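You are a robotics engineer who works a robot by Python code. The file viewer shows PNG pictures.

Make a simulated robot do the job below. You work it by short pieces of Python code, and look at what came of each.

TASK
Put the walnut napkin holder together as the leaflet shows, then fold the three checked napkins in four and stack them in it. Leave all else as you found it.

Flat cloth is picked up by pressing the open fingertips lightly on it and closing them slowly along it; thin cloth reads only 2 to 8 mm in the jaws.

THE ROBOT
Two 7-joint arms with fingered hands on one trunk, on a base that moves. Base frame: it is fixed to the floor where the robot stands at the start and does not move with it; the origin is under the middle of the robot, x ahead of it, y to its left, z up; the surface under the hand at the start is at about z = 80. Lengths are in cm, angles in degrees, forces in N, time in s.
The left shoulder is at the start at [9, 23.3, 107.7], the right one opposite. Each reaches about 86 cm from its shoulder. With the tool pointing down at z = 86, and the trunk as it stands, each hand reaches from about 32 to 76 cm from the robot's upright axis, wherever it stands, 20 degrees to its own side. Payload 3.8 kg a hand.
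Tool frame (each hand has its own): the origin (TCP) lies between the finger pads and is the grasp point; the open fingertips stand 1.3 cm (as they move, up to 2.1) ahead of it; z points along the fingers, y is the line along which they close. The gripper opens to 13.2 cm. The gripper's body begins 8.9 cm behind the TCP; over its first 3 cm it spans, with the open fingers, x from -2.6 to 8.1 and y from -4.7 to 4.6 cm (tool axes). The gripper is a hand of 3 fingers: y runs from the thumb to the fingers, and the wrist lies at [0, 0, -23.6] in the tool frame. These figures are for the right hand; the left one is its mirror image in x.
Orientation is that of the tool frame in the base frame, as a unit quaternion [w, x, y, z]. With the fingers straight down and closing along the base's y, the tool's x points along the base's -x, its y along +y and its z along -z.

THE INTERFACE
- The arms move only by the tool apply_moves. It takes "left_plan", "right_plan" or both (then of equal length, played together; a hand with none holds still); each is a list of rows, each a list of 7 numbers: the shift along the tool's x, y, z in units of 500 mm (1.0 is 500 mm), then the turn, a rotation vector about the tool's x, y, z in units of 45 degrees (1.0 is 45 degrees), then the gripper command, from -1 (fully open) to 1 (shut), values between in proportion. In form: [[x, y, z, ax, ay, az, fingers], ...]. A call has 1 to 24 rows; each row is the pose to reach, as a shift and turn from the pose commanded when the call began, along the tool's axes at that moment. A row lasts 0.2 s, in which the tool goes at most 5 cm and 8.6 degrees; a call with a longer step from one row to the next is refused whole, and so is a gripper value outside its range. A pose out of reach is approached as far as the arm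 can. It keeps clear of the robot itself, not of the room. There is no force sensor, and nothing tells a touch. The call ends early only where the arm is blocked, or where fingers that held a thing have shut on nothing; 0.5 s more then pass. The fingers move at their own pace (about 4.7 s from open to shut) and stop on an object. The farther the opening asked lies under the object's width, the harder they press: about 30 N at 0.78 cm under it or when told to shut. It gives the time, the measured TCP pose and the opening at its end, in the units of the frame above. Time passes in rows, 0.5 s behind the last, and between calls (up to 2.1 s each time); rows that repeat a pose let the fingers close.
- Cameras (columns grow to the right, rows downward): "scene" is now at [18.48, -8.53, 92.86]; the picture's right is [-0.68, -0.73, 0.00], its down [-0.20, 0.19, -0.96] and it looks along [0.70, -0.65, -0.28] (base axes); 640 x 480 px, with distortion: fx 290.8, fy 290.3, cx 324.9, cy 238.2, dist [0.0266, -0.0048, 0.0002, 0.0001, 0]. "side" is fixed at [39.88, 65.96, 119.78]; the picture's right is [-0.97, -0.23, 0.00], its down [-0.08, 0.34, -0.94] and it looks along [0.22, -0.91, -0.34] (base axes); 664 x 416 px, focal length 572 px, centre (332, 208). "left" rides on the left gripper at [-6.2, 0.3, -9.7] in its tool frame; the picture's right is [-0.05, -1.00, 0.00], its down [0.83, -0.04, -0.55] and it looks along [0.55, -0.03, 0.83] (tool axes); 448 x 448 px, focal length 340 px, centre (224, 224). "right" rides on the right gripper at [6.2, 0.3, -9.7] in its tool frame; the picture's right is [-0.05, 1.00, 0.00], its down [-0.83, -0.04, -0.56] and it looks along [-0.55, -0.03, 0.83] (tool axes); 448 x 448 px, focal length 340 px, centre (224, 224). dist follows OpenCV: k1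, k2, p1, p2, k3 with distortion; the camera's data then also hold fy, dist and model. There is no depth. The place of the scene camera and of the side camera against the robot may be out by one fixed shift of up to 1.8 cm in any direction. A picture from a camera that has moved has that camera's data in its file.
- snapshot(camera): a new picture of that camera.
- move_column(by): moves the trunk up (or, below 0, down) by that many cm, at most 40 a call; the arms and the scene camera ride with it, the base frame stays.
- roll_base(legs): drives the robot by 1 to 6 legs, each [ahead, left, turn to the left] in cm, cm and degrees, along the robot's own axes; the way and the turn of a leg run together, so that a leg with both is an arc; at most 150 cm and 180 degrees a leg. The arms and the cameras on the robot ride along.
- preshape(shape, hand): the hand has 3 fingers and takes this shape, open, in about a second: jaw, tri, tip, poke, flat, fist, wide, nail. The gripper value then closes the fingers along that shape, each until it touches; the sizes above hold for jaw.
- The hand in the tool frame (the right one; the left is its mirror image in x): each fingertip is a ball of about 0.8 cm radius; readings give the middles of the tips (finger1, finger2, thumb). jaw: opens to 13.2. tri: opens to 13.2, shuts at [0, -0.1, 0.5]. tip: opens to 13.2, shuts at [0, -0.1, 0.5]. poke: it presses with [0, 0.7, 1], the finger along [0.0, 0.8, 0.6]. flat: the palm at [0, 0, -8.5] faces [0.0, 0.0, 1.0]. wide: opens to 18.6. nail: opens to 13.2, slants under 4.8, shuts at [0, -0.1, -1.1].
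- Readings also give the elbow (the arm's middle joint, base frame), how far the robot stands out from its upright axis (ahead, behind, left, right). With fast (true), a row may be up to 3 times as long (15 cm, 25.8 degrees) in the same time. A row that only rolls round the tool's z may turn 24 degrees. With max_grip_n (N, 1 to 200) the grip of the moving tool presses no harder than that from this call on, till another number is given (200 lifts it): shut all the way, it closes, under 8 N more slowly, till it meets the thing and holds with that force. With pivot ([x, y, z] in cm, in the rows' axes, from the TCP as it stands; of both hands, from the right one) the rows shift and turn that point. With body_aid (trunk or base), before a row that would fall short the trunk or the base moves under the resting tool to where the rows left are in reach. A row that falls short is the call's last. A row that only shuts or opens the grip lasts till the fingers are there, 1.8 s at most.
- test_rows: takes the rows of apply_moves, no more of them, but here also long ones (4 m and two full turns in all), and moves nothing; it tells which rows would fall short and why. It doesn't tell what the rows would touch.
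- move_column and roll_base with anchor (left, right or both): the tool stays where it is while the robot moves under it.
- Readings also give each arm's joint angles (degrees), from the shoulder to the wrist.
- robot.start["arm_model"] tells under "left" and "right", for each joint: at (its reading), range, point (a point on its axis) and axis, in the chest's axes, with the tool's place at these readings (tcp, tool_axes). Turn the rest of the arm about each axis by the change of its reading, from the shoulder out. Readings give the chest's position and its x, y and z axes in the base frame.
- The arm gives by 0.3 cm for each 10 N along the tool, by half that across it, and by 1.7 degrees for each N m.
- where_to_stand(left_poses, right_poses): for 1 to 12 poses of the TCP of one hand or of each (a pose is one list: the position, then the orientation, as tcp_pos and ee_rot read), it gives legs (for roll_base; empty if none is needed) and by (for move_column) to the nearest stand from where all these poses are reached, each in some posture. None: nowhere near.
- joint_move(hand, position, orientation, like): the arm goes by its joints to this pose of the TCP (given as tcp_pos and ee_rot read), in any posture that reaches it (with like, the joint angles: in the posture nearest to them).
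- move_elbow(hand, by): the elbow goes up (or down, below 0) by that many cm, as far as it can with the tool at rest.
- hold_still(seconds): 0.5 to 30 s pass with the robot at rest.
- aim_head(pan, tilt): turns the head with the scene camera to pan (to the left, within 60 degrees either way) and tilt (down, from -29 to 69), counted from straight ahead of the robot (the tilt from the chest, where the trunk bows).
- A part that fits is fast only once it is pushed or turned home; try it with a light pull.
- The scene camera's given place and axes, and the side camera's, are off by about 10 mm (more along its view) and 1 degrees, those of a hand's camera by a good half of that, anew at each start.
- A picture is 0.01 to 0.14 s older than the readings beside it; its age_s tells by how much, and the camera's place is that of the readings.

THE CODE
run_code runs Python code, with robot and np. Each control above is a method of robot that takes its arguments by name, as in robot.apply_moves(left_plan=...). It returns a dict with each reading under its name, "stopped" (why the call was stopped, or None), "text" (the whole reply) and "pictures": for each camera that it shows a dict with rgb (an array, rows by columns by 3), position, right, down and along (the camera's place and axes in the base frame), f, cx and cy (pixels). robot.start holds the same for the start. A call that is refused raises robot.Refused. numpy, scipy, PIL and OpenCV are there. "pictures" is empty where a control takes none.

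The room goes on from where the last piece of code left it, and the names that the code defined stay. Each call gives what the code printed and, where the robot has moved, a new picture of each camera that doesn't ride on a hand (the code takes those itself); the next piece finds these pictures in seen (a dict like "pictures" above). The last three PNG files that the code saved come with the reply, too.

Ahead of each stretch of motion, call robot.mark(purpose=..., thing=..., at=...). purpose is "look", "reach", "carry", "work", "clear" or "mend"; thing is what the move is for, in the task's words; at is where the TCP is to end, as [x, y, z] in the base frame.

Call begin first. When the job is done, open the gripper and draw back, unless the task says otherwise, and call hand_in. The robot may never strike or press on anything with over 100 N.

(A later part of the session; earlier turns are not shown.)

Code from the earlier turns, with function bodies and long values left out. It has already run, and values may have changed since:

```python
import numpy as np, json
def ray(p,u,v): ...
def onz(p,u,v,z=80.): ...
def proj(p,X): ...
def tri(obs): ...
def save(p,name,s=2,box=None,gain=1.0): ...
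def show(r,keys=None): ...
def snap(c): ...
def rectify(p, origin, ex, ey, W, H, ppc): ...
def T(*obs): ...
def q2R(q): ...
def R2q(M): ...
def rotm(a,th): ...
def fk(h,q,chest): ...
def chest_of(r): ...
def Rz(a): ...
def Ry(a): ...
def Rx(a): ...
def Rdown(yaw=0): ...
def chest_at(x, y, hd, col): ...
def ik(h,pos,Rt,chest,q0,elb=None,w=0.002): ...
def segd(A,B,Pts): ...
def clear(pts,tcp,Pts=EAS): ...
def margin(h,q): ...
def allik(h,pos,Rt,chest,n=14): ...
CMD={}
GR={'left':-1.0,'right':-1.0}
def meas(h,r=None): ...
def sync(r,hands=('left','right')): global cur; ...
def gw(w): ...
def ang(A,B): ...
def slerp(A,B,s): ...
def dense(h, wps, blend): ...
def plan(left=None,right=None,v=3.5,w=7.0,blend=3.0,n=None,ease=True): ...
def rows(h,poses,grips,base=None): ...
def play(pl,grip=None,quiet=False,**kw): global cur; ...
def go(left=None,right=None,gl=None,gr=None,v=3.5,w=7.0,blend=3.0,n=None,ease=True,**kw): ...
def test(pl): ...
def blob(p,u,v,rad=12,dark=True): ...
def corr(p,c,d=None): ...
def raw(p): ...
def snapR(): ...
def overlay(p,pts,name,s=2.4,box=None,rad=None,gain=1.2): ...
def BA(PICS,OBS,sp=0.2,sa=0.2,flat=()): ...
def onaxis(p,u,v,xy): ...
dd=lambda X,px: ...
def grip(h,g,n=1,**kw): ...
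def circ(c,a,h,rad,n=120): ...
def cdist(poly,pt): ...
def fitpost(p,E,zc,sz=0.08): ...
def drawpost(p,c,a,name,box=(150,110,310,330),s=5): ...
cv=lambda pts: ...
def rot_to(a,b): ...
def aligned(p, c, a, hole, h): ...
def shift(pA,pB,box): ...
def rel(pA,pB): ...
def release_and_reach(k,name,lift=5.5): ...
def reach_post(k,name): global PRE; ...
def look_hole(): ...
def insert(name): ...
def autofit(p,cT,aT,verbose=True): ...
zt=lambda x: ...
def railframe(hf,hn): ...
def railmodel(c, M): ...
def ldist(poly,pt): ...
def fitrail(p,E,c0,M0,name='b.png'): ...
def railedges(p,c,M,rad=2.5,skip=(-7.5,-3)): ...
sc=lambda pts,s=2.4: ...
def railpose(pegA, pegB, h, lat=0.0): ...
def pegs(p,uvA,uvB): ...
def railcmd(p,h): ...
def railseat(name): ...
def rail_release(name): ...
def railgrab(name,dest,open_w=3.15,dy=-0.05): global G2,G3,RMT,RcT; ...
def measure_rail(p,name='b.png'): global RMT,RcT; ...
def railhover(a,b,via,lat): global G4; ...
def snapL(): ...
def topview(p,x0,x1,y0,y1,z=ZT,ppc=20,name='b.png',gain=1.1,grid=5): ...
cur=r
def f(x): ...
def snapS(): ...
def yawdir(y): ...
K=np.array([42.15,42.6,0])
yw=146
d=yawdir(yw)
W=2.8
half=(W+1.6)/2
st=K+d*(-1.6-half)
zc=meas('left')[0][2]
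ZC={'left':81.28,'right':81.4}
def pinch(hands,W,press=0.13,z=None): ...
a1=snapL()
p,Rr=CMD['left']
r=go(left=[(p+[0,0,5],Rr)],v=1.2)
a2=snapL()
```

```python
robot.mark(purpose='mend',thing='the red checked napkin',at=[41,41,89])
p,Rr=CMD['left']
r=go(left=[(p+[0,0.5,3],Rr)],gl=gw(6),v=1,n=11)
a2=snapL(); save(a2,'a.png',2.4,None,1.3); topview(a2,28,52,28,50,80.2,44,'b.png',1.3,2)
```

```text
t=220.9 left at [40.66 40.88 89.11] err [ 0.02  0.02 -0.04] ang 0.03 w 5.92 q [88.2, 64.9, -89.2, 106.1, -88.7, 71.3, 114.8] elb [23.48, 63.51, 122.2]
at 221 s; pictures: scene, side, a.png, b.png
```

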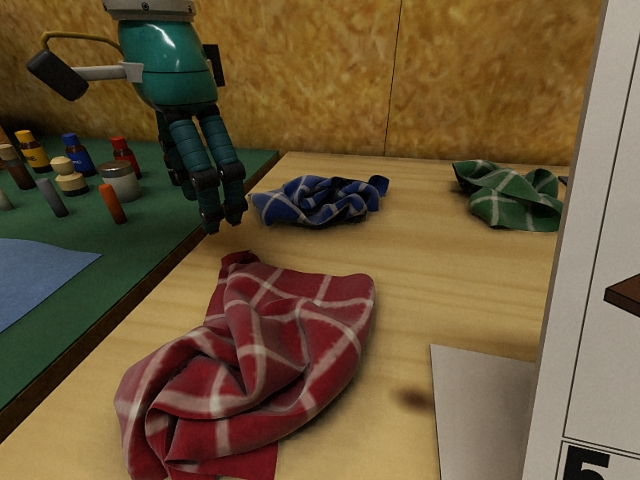

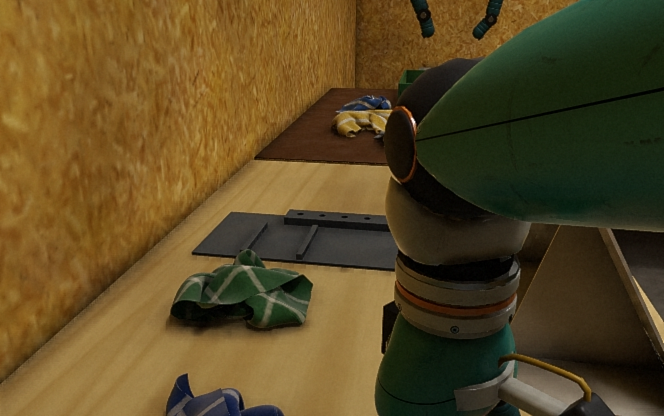

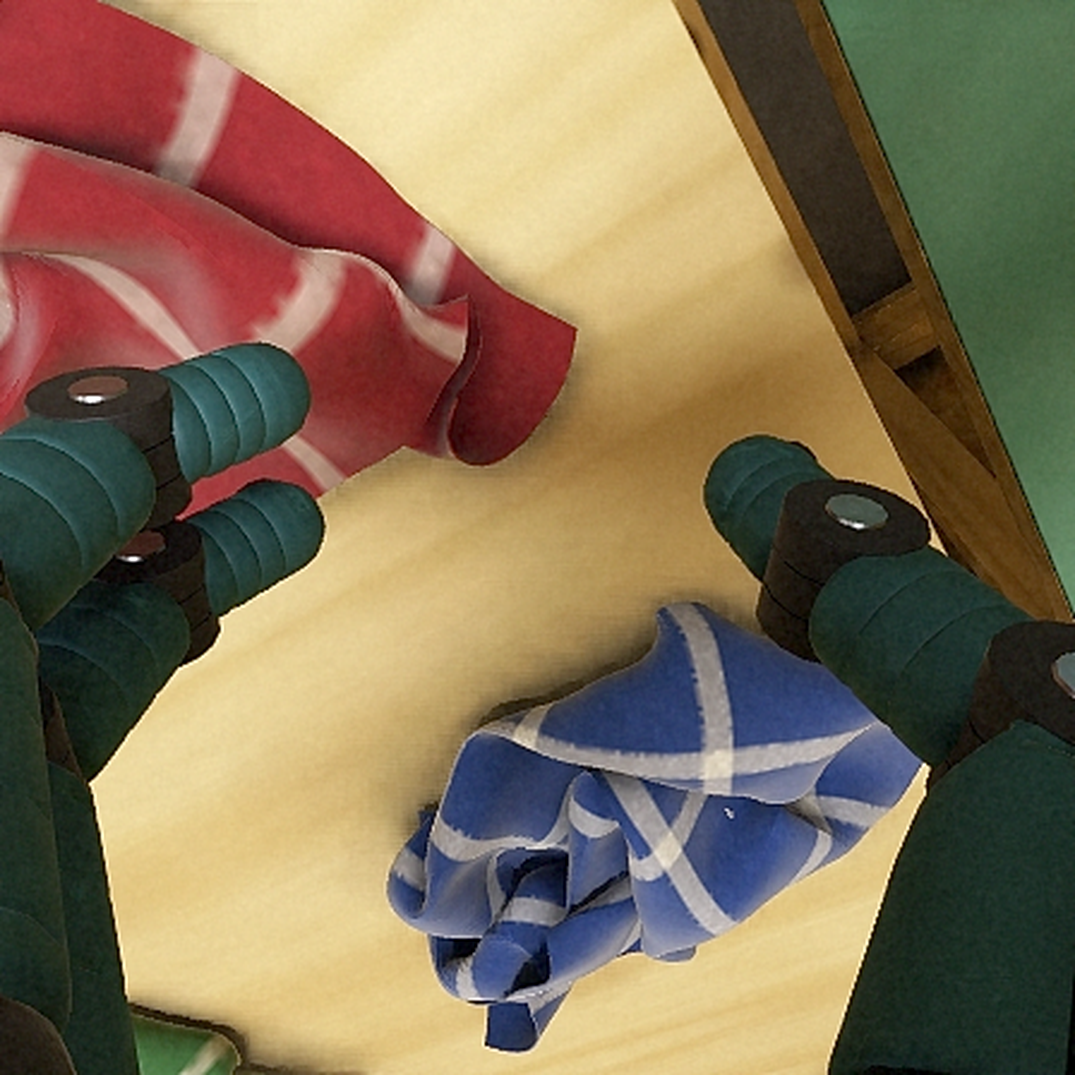

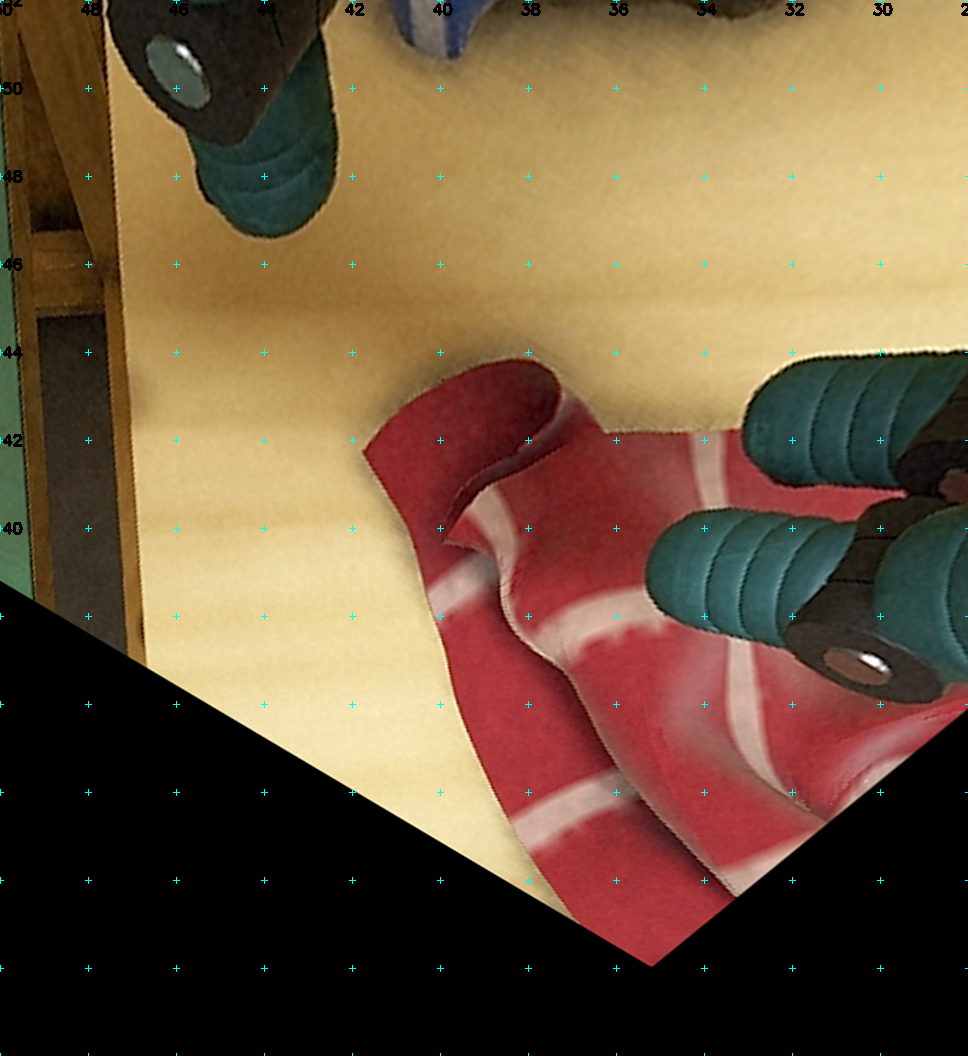

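```python
def Rp(yaw,roll=-1.2): return Rdown(yaw)@Rx(roll)
yw=174; d=yawdir(yw); TH=np.array([41.3,40.7,0]); W0,W1=4.8,11.5
c0=TH+d*(W0+1.7)/2; c1=TH+d*(W1+1.7)/2; zp=ZC['left']-0.12
robot.mark(purpose='work',thing='the red checked napkin',at=[c1[0],c1[1],zp])
r=go(left=[(c0+[0,0,84],Rp(yw,-0.8)),(c0+[0,0,82],Rp(yw,-0.8)),(c0+[0,0,zp],Rp(yw,-0.8))],gl=gw(W0),v=1.5,blend=0.5)
N=14; ws=np.linspace(W0,W1,N+1)[1:]
r=play({'left':[(TH+d*(w+1.7)/2+[0,0,zp],Rp(yw,-0.6)) for w in ws]},{'left':[gw(w) for w in ws]})
a2=snapL(); save(a2,'a.png',2.4,None,1.3); save(snapS(),'b.png',4,(100,170,420,480),1.3)
```

```text
t=222.9 left at [41.03 37.45 81.35] err [ 0.07 -0.02  0.19] ang 0.28 w 4.92 q [81.4, 55.2, -91.0, 99.4, -95.7, 65.9, 146.4] elb [25.92, 60.41, 117.2]
t=226.1 left at [40.64 34.16 81.22] err [0.03 0.02 0.06] ang 0.21 w 11.6 q [82.8, 50.7, -91.7, 99.0, -96.2, 66.3, 150.6] elb [27.2, 58.21, 116.89]
at 226 s; pictures: scene, side, a.png, b.png
```

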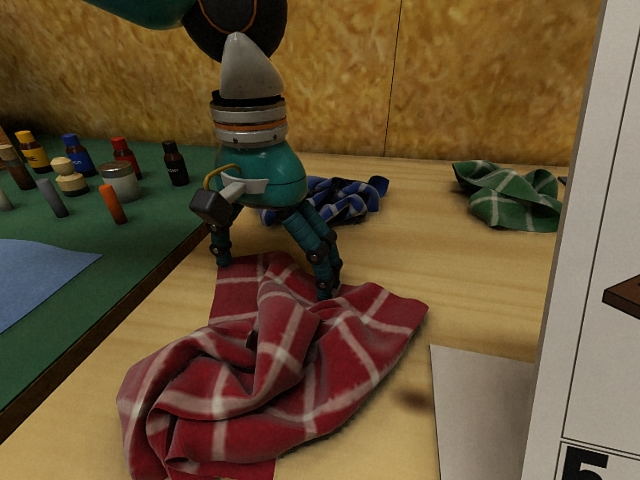

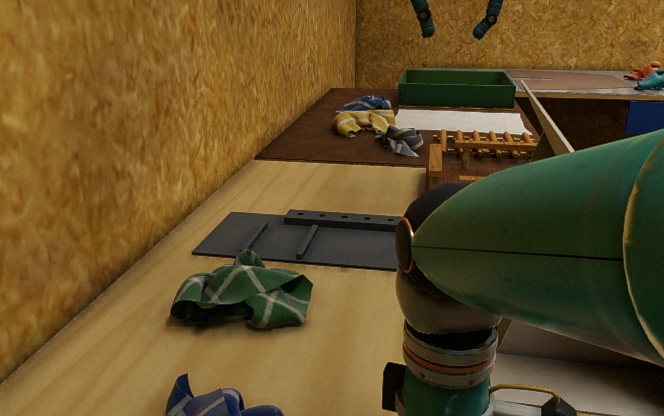

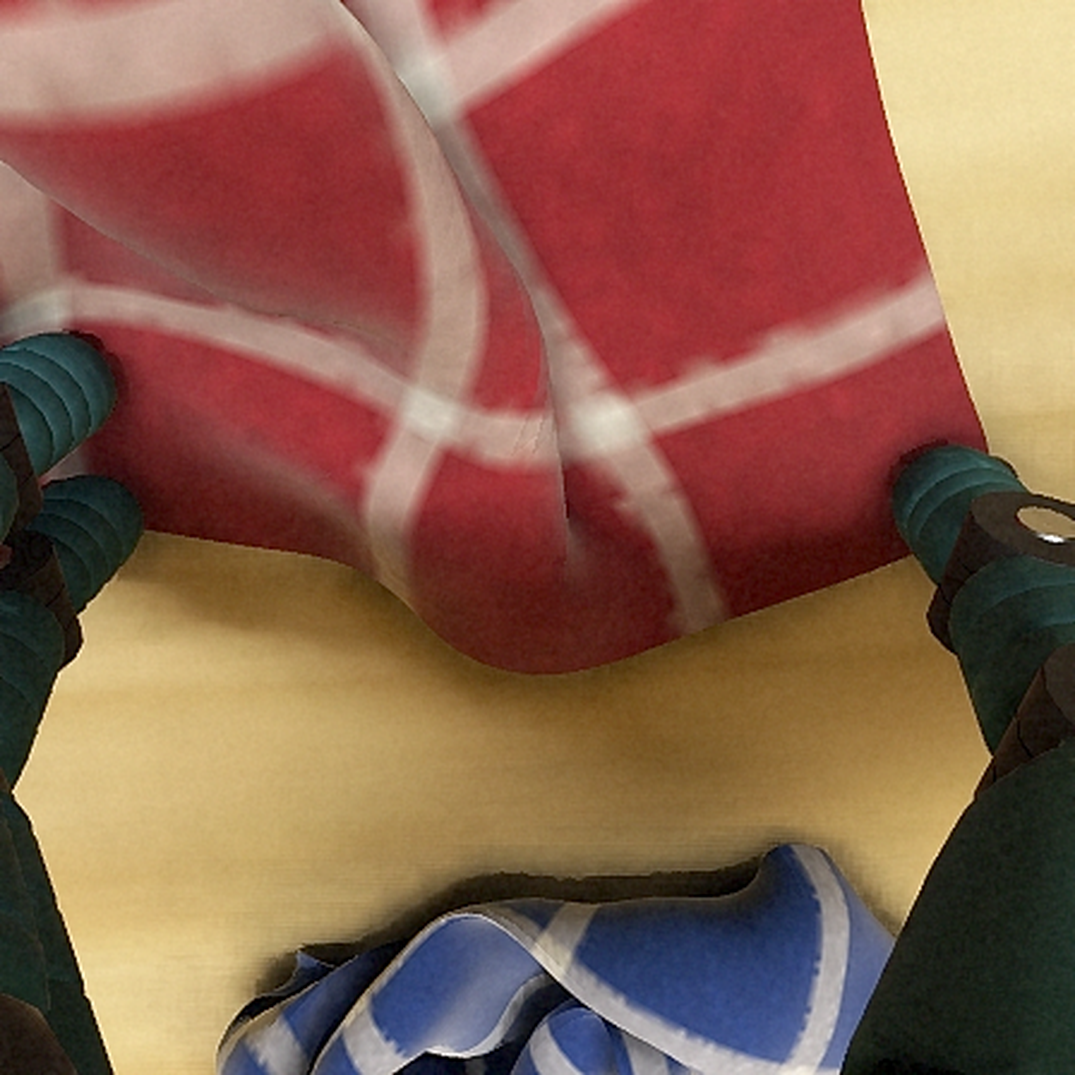

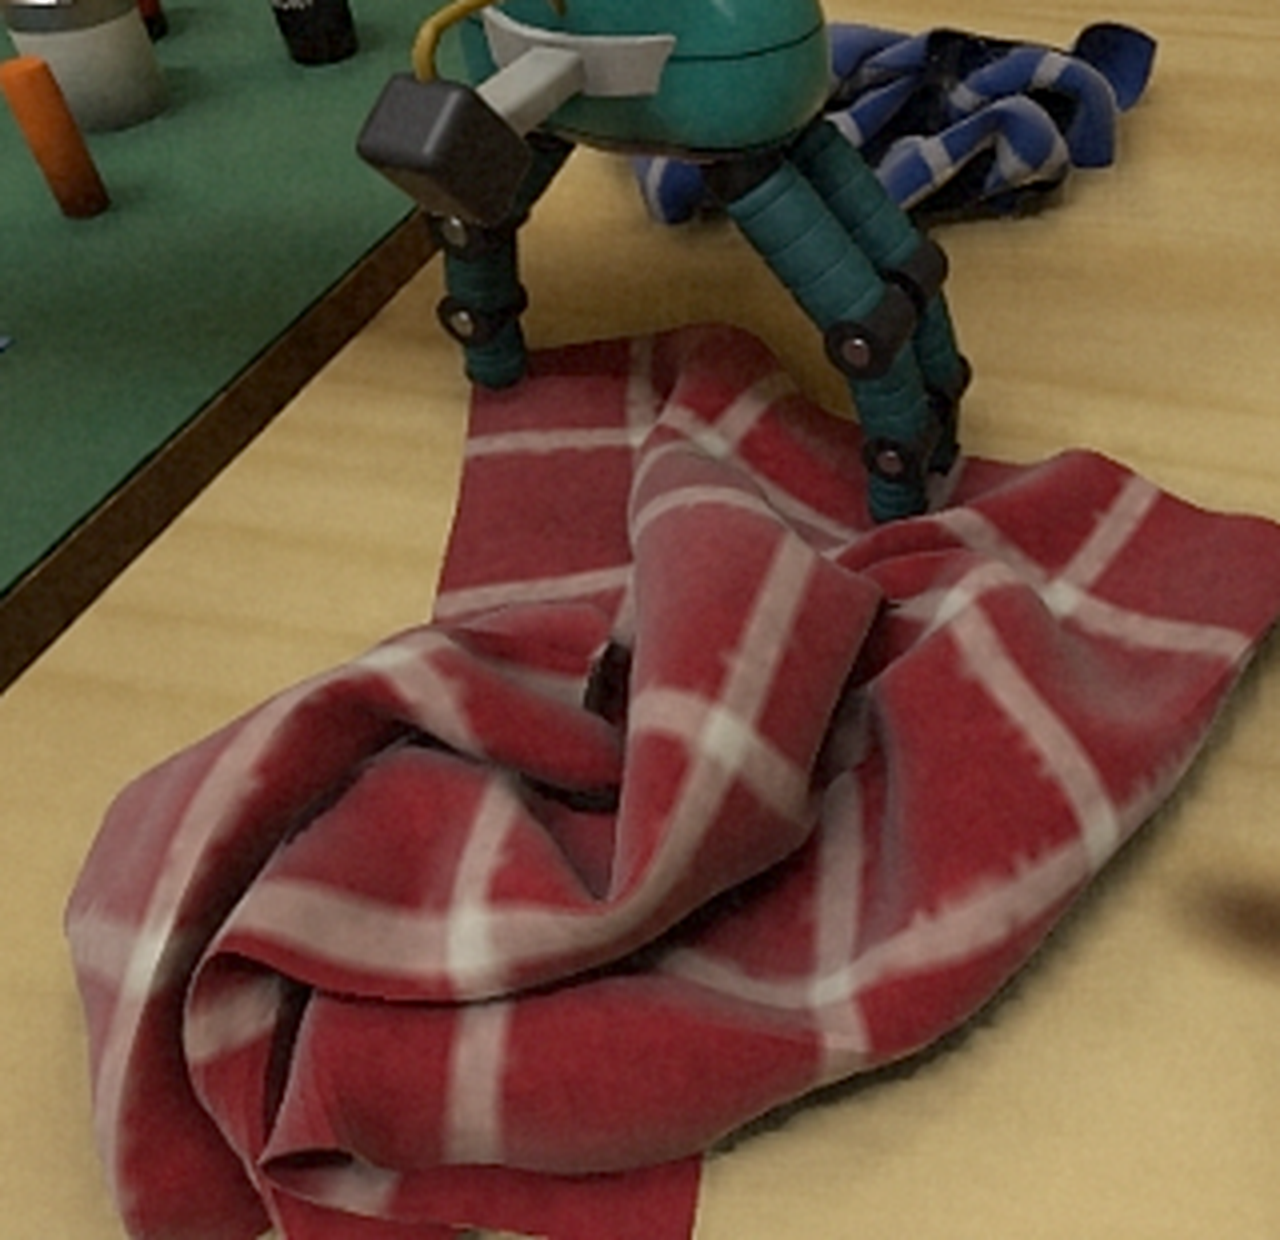

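```python
SS=snapS(); RRp=snapR()
save(SS,'a.png',7,(300,250,470,420),1.4); save(RRp,'b.png',6,(190,220,380,380),1.6)
topview(SS,16,50,10,48,80.6,28,'c.png',1.4,2)
```

```text
at 226 s; pictures: a.png, b.png, c.png
```

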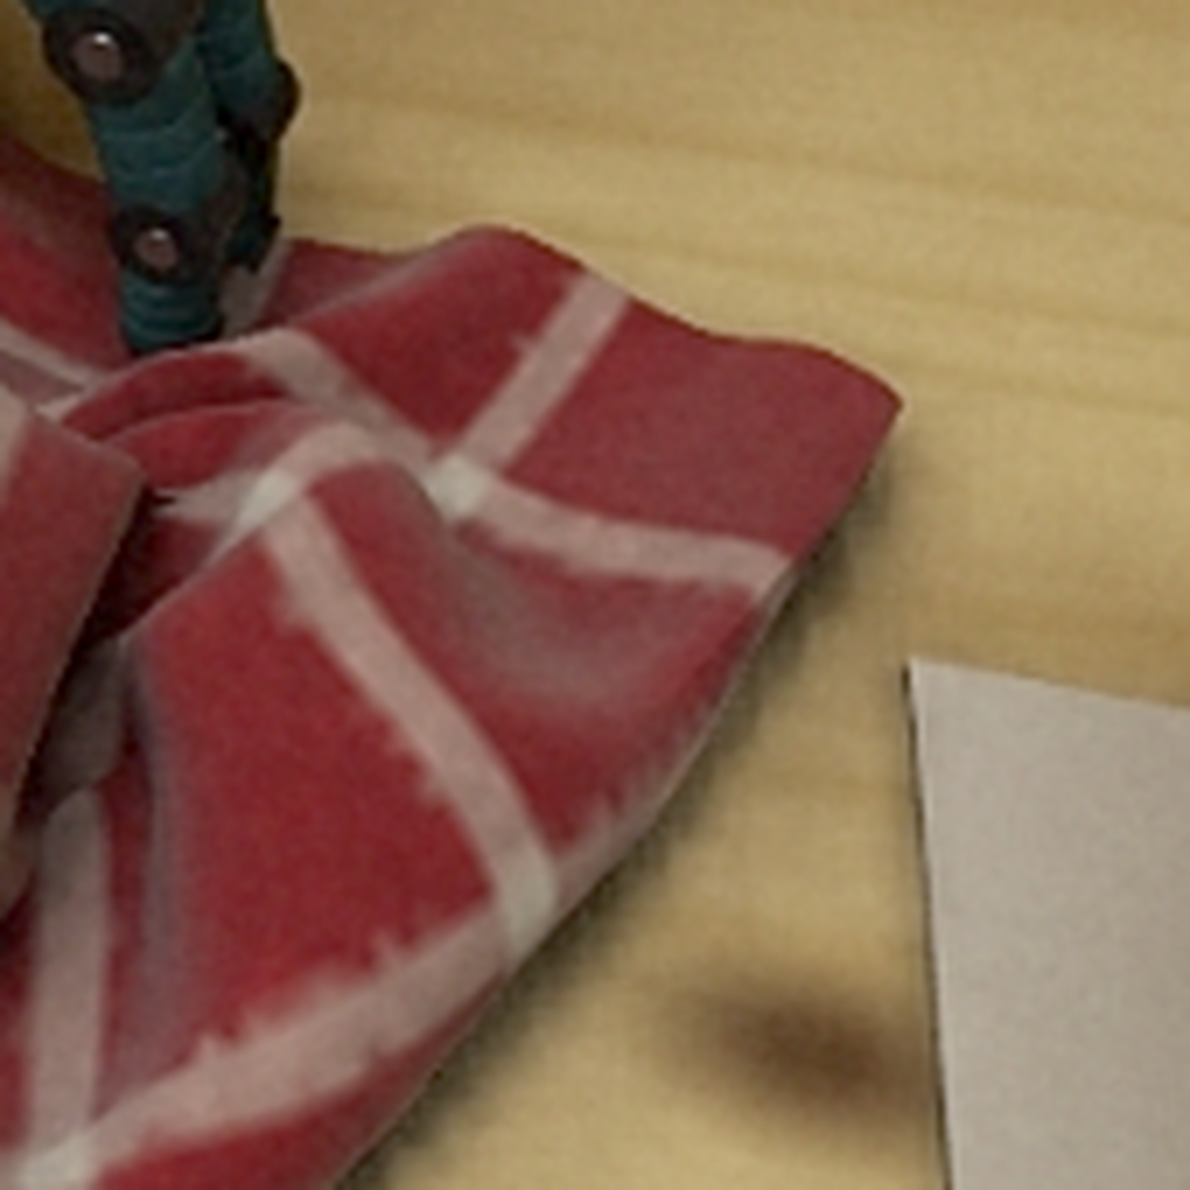

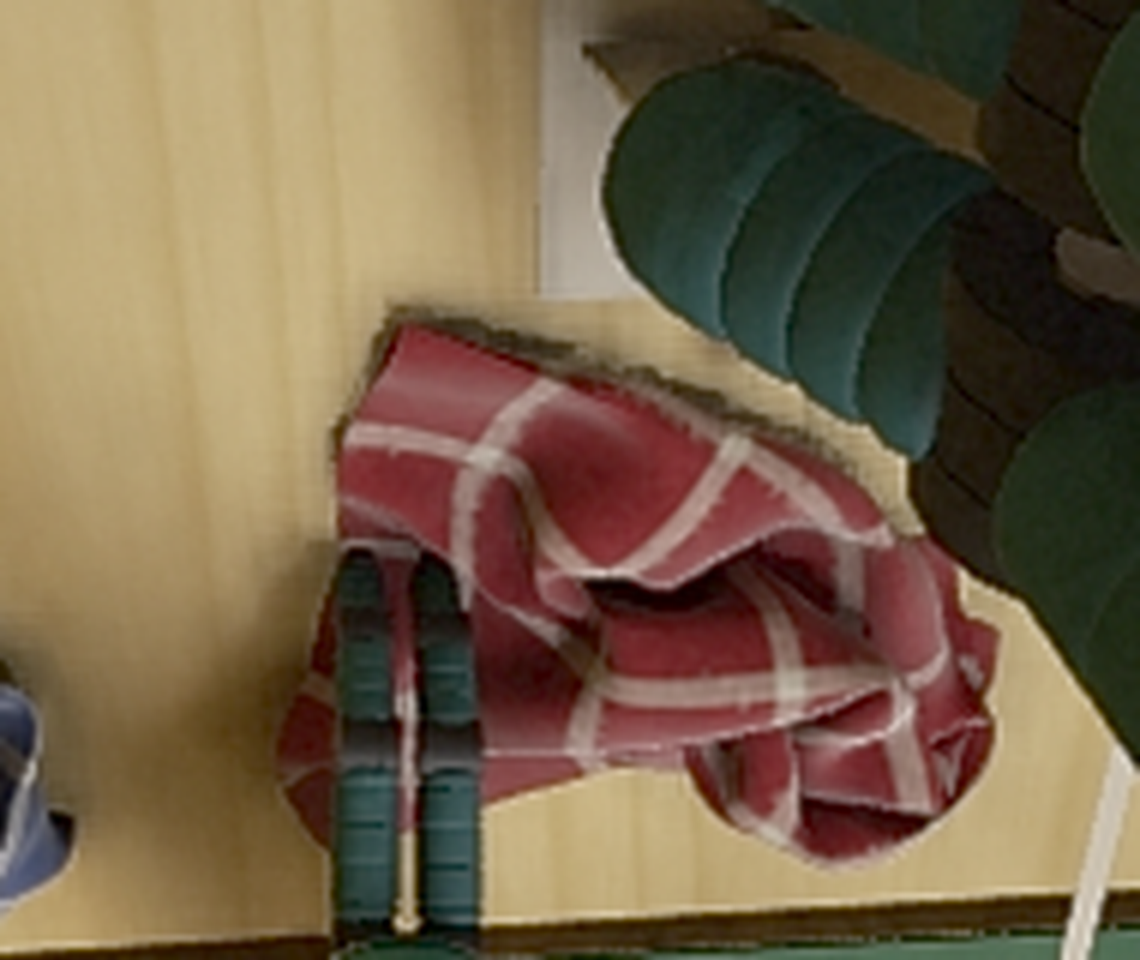

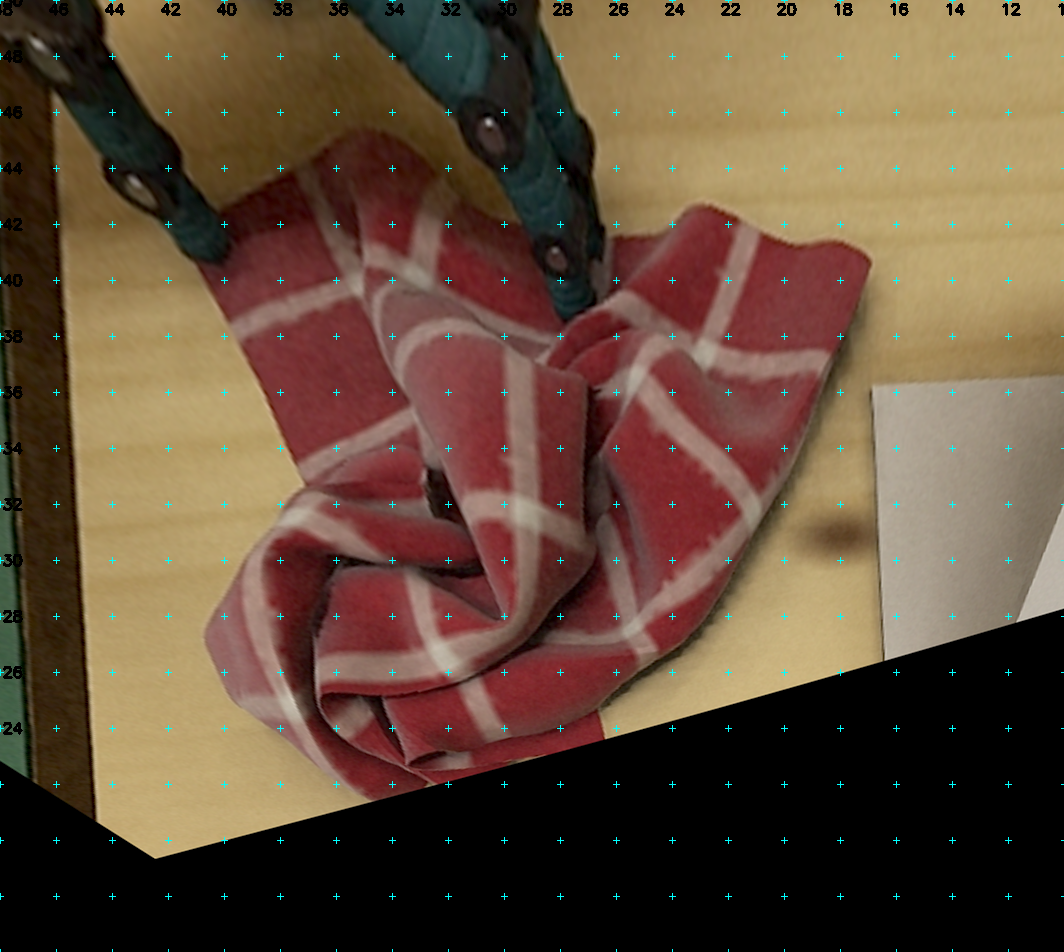

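```python
yw=133; d=yawdir(yw); W=3.3; TH=np.array([41.0,40.6,0]); c0=TH+d*(W+1.7)/2
robot.mark(purpose='reach',thing='the red checked napkin',at=[c0[0],c0[1],81.2])
p,Rr=CMD['left']
pl=plan(left=[(p+[0,0,3],Rr),(c0+[0,0,85],Rp(yw))],v=1.0,w=4,blend=1,n=16); N=len(pl['left'])
r=play(pl,{'left':[GR['left']]*2+[gw(W)]*(N-2)})
a2=snapL(); tp,tR=a2['tcp']
overlay(a2,[np.r_[TH[:2],80.1],np.r_[(TH+d*(W+1.7))[:2],80.1]+1.2*tR[:,0],np.r_[(TH+d*(W+1.7))[:2],80.1]-1.2*tR[:,0]],'a.png',2.4,None,0.8)
```

```text
t=229.8 left at [39.2  38.93 85.01] err [0.03 0.03 0.01] ang 0.13 w 3.3 q [85.0, 61.1, -91.5, 106.2, -92.1, 67.3, 105.5] elb [24.48, 62.39, 120.1]
at 230 s; pictures: scene, side, a.png
```

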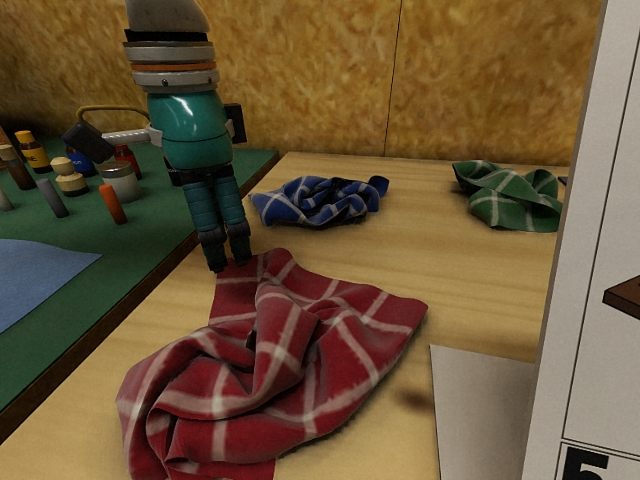

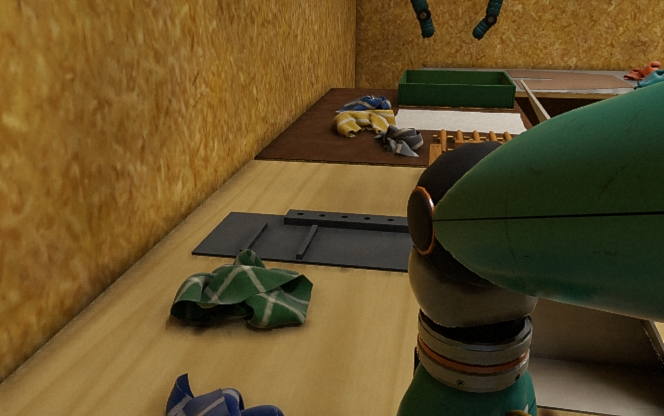

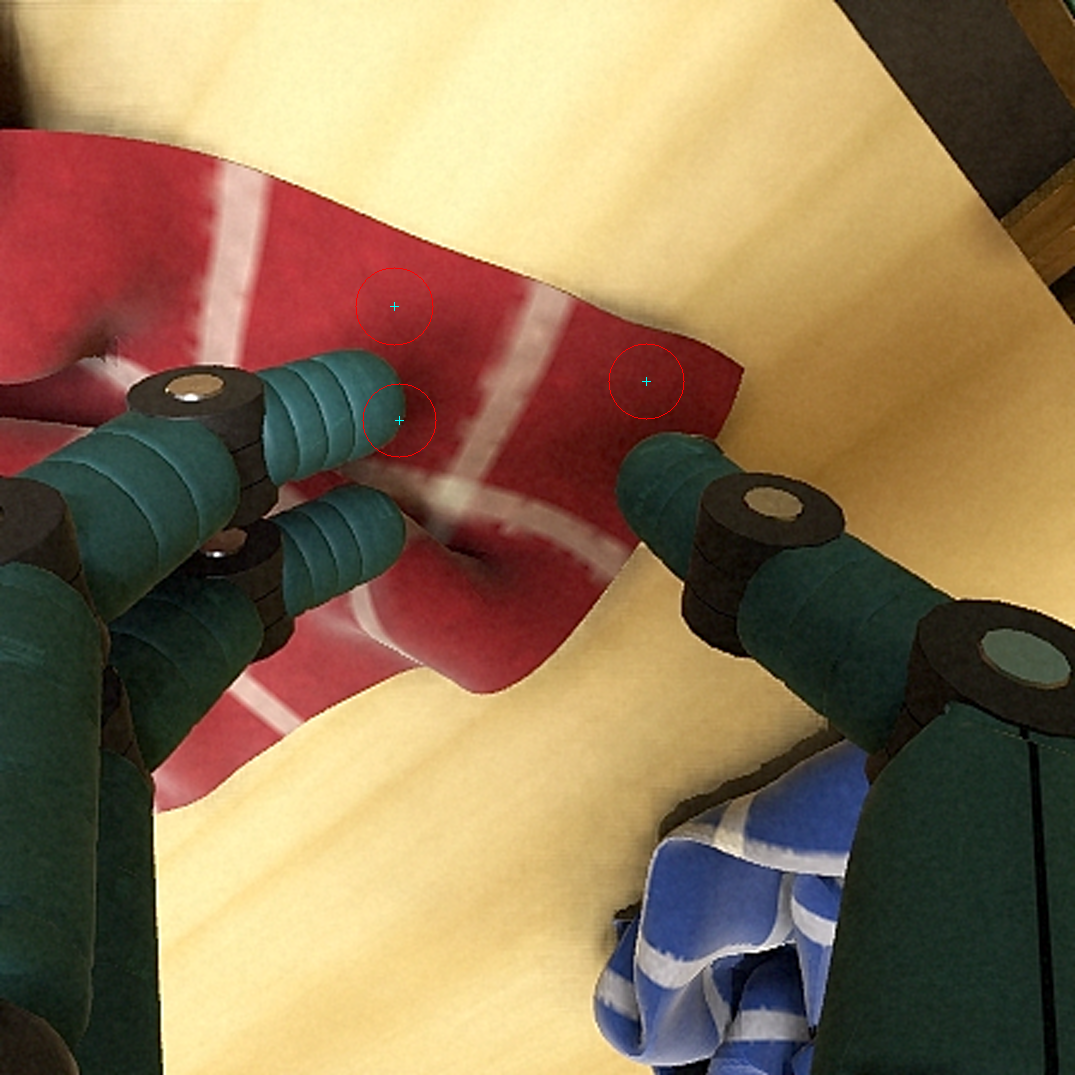

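```python
c0=c0-d*0.7
r=go(left=[(c0+[0,0,81.9],Rp(yw))],v=1.2,ease=False,quiet=True)
r=pinch(['left'],W,press=0.2); print(r['left_fingertips'])
a1=snapL()
robot.mark(purpose='carry',thing='the red checked napkin',at=[45,40,100])
p,Rr=CMD['left']
r=go(left=[(p+[0,0,6],Rr)],v=1.3); print(r['left_fingertips'])
a2=snapL(); save(np.hstack([a1['rgb'],a2['rgb']]),'a.png',2,None,1.3)
```

```text
t=234.4 left at [39.69 39.38 81.25] err [0.01 0.01 0.17] ang 0.18 w 0.42 q [81.2, 58.7, -92.6, 102.2, -95.0, 64.3, 104.2] elb [24.79, 61.9, 117.89]
[[-1.28, -0.05, 0.11], [1.17, 0.73, 0.22], [0.01, -0.17, -0.1]]
t=236.2 left at [39.68 39.43 87.14] err [-0.    0.06  0.06] ang 0.25 w 0.17 q [85.9, 62.7, -89.4, 106.4, -90.1, 69.7, 104.0] elb [24.0, 62.89, 121.03]
[[-1.12, -0.08, -0.03], [1.18, 0.57, 0.49], [-0.03, 0.03, -0.08]]
at 236 s; pictures: scene, side, a.png
```

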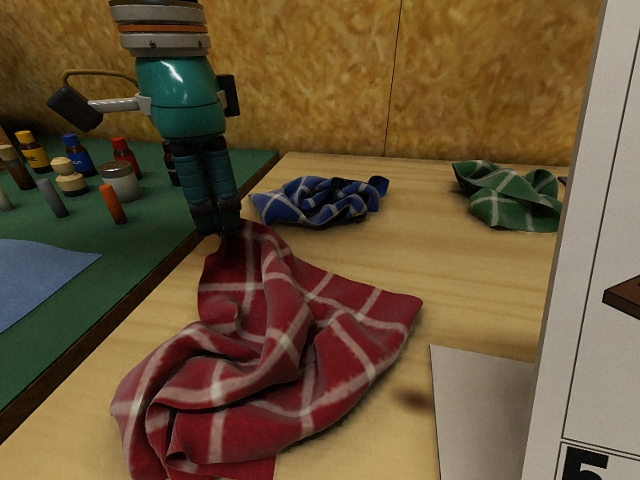

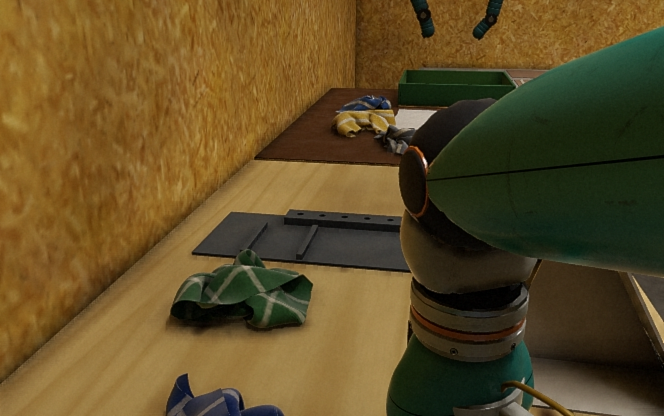

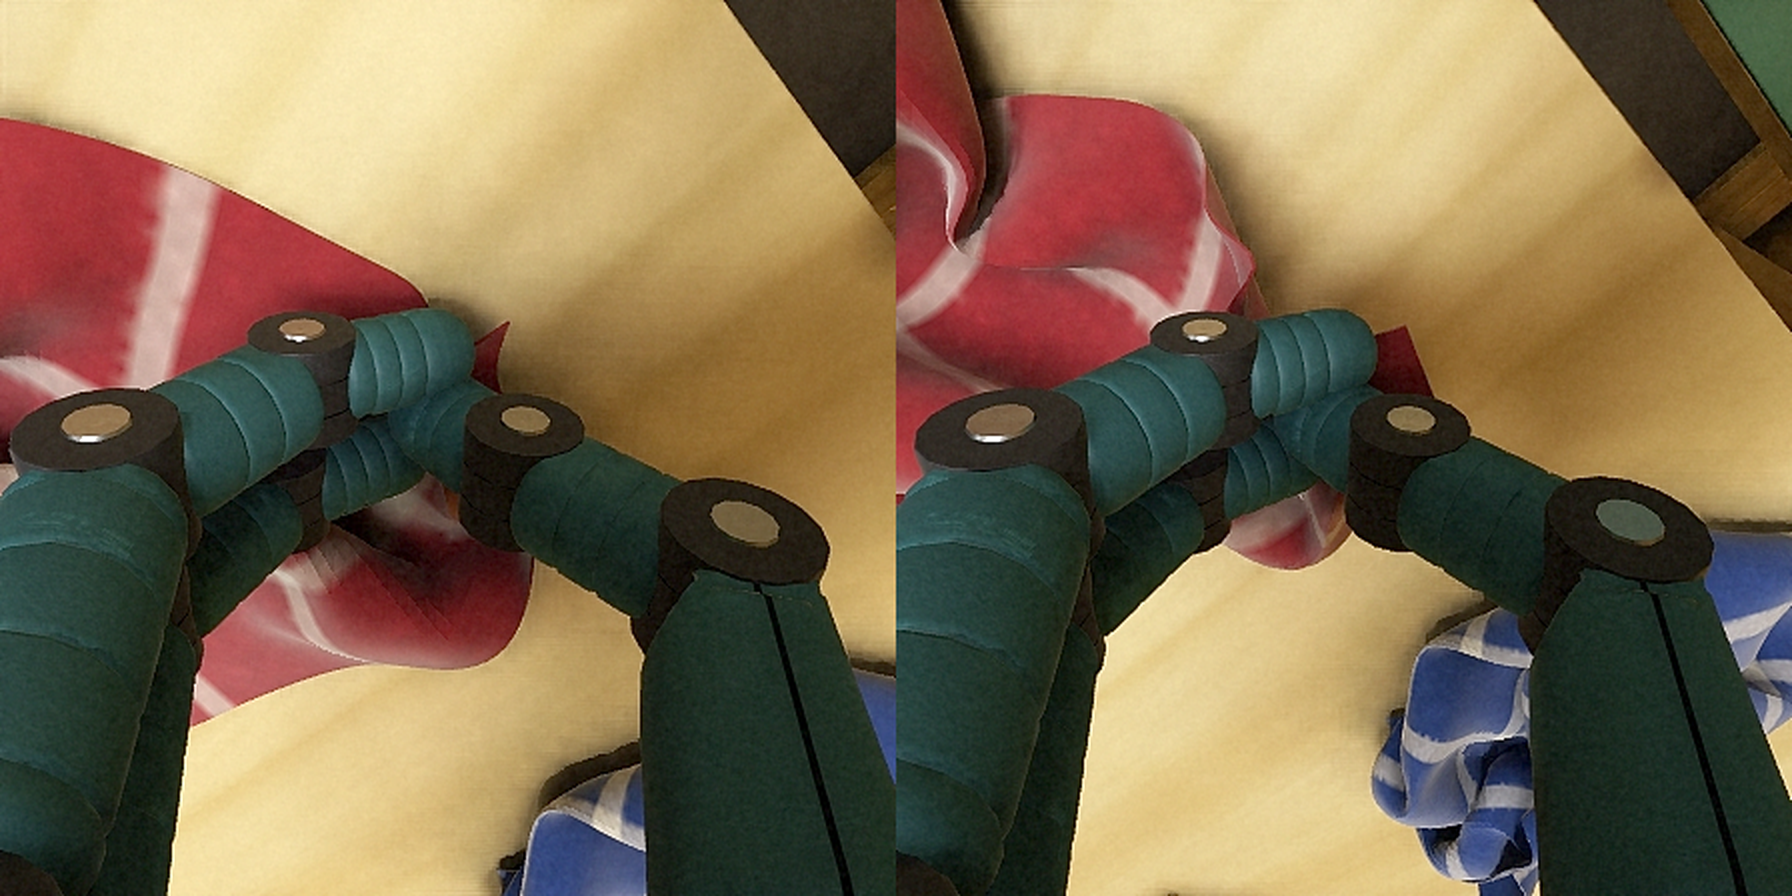

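```python
def simulate(pl,every=3,verbose=True):
    ch=chest_of(cur); out={}
    for h,poses in pl.items():
        q=np.array(cur[h+'_joint angles']); worst=[99,99,99]; mg=99; em=0
        for i,(p,Rr) in enumerate(poses):
            q,e,pts=ik(h,p,Rr,ch,q); cl=clear(pts,p); worst=np.minimum(worst,cl); mg=min(mg,margin(h,q)); em=max(em,e)
        if verbose: print(h,'end q',q.round(0),'elbow',pts[3].round(0),'wrist',pts[5].round(0),'min clear',worst,'margin',round(mg),'ik err',round(em,2))
        out[h]=(worst,mg,em)
    return out
p,Rr=CMD['left']
RLh=Ry(-55)@Rdown(105); RRh=Rx(50)@Rdown(90)
pl=plan(left=[((38,36,100),slerp(Rr,RLh,0.2)),((40,33,120),slerp(Rr,RLh,0.65)),((44,32,138),RLh)],right=[((44,2,116),RRh)],v=2.6,w=5)
simulate(pl); r=test(pl)
```

```text
left end q [132.  67. -69. 108. -97.  91.  85.] elbow [ 18.  59. 141.] wrist [ 25.  32. 152.] min clear [42.7 24.7 20.5] margin 19 ik err 0.01
right end q [ 72.  70. -37.  91. -52.  80.  41.] elbow [ 20. -30. 120.] wrist [ 44. -16. 131.] min clear [17.7 16.2 14.4] margin 4 ik err 0.01
every row is in reach
left fingertips at the last pose, as now bent (base frame): [[43.9, 33.2, 137.8], [44.2, 30.7, 137.6], [43.9, 32.0, 138.1]]
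right fingertips at the last pose, as now bent (base frame): [[40.7, 1.6, 114.8], [40.7, 3.2, 116.6], [47.4, 2.3, 115.7]]
at 236 s; pictures: scene, side
```

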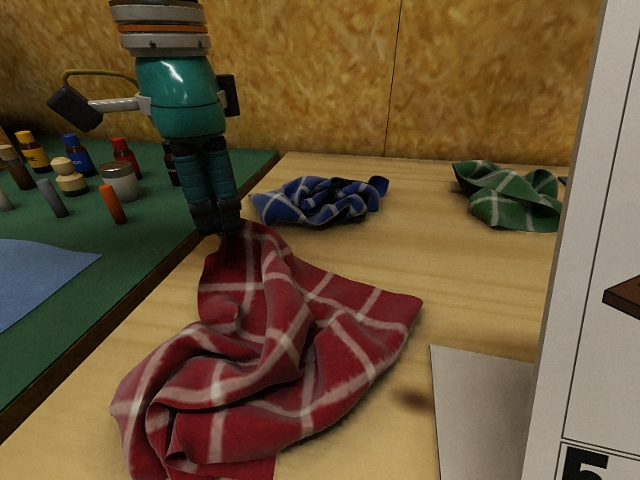

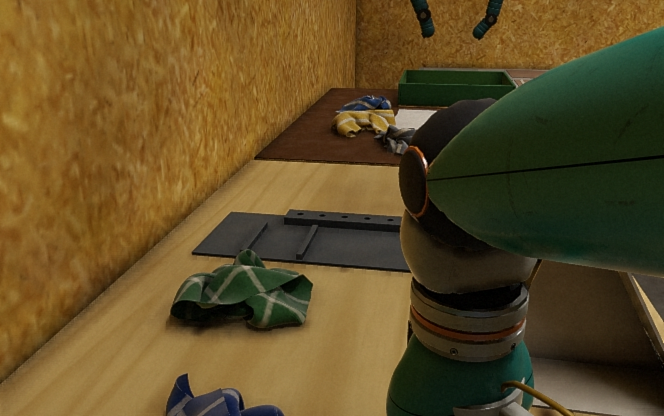

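```python
robot.mark(purpose='carry',thing='the red checked napkin',at=[44,32,138])
r=play(pl,{'right':gw(6)})
r=robot.aim_head(pan=22,tilt=-3); cur=r
SS=snapS(); RRp=snapR(); SD=snap('side'); print(r['left_fingertips'])
save(SS,'a.png',2.2,None,1.4); save(RRp,'b.png',2.4,None,1.5); save(SD,'c.png',2,None,1.4)
```

```text
t=241.2 left at [ 43.98  32.   138.03] err [-0.02  0.    0.03] ang 0.11 w 0.15 q [132.1, 67.2, -69.7, 108.2, -97.0, 91.2, 85.5] elb [17.49, 59.01, 141.1]
t=241.2 right at [ 43.97   2.05 115.95] err [-0.03  0.05 -0.05] ang 0.17 w 5.95 q [76.5, 73.4, -45.9, 91.3, -46.7, 76.1, 37.6] elb [19.29, -30.41, 122.01]
[[-1.12, -0.08, -0.03], [1.18, 0.47, 0.27], [-0.03, 0.03, -0.08]]
at 243 s; pictures: scene, side, a.png, b.png, c.png
```

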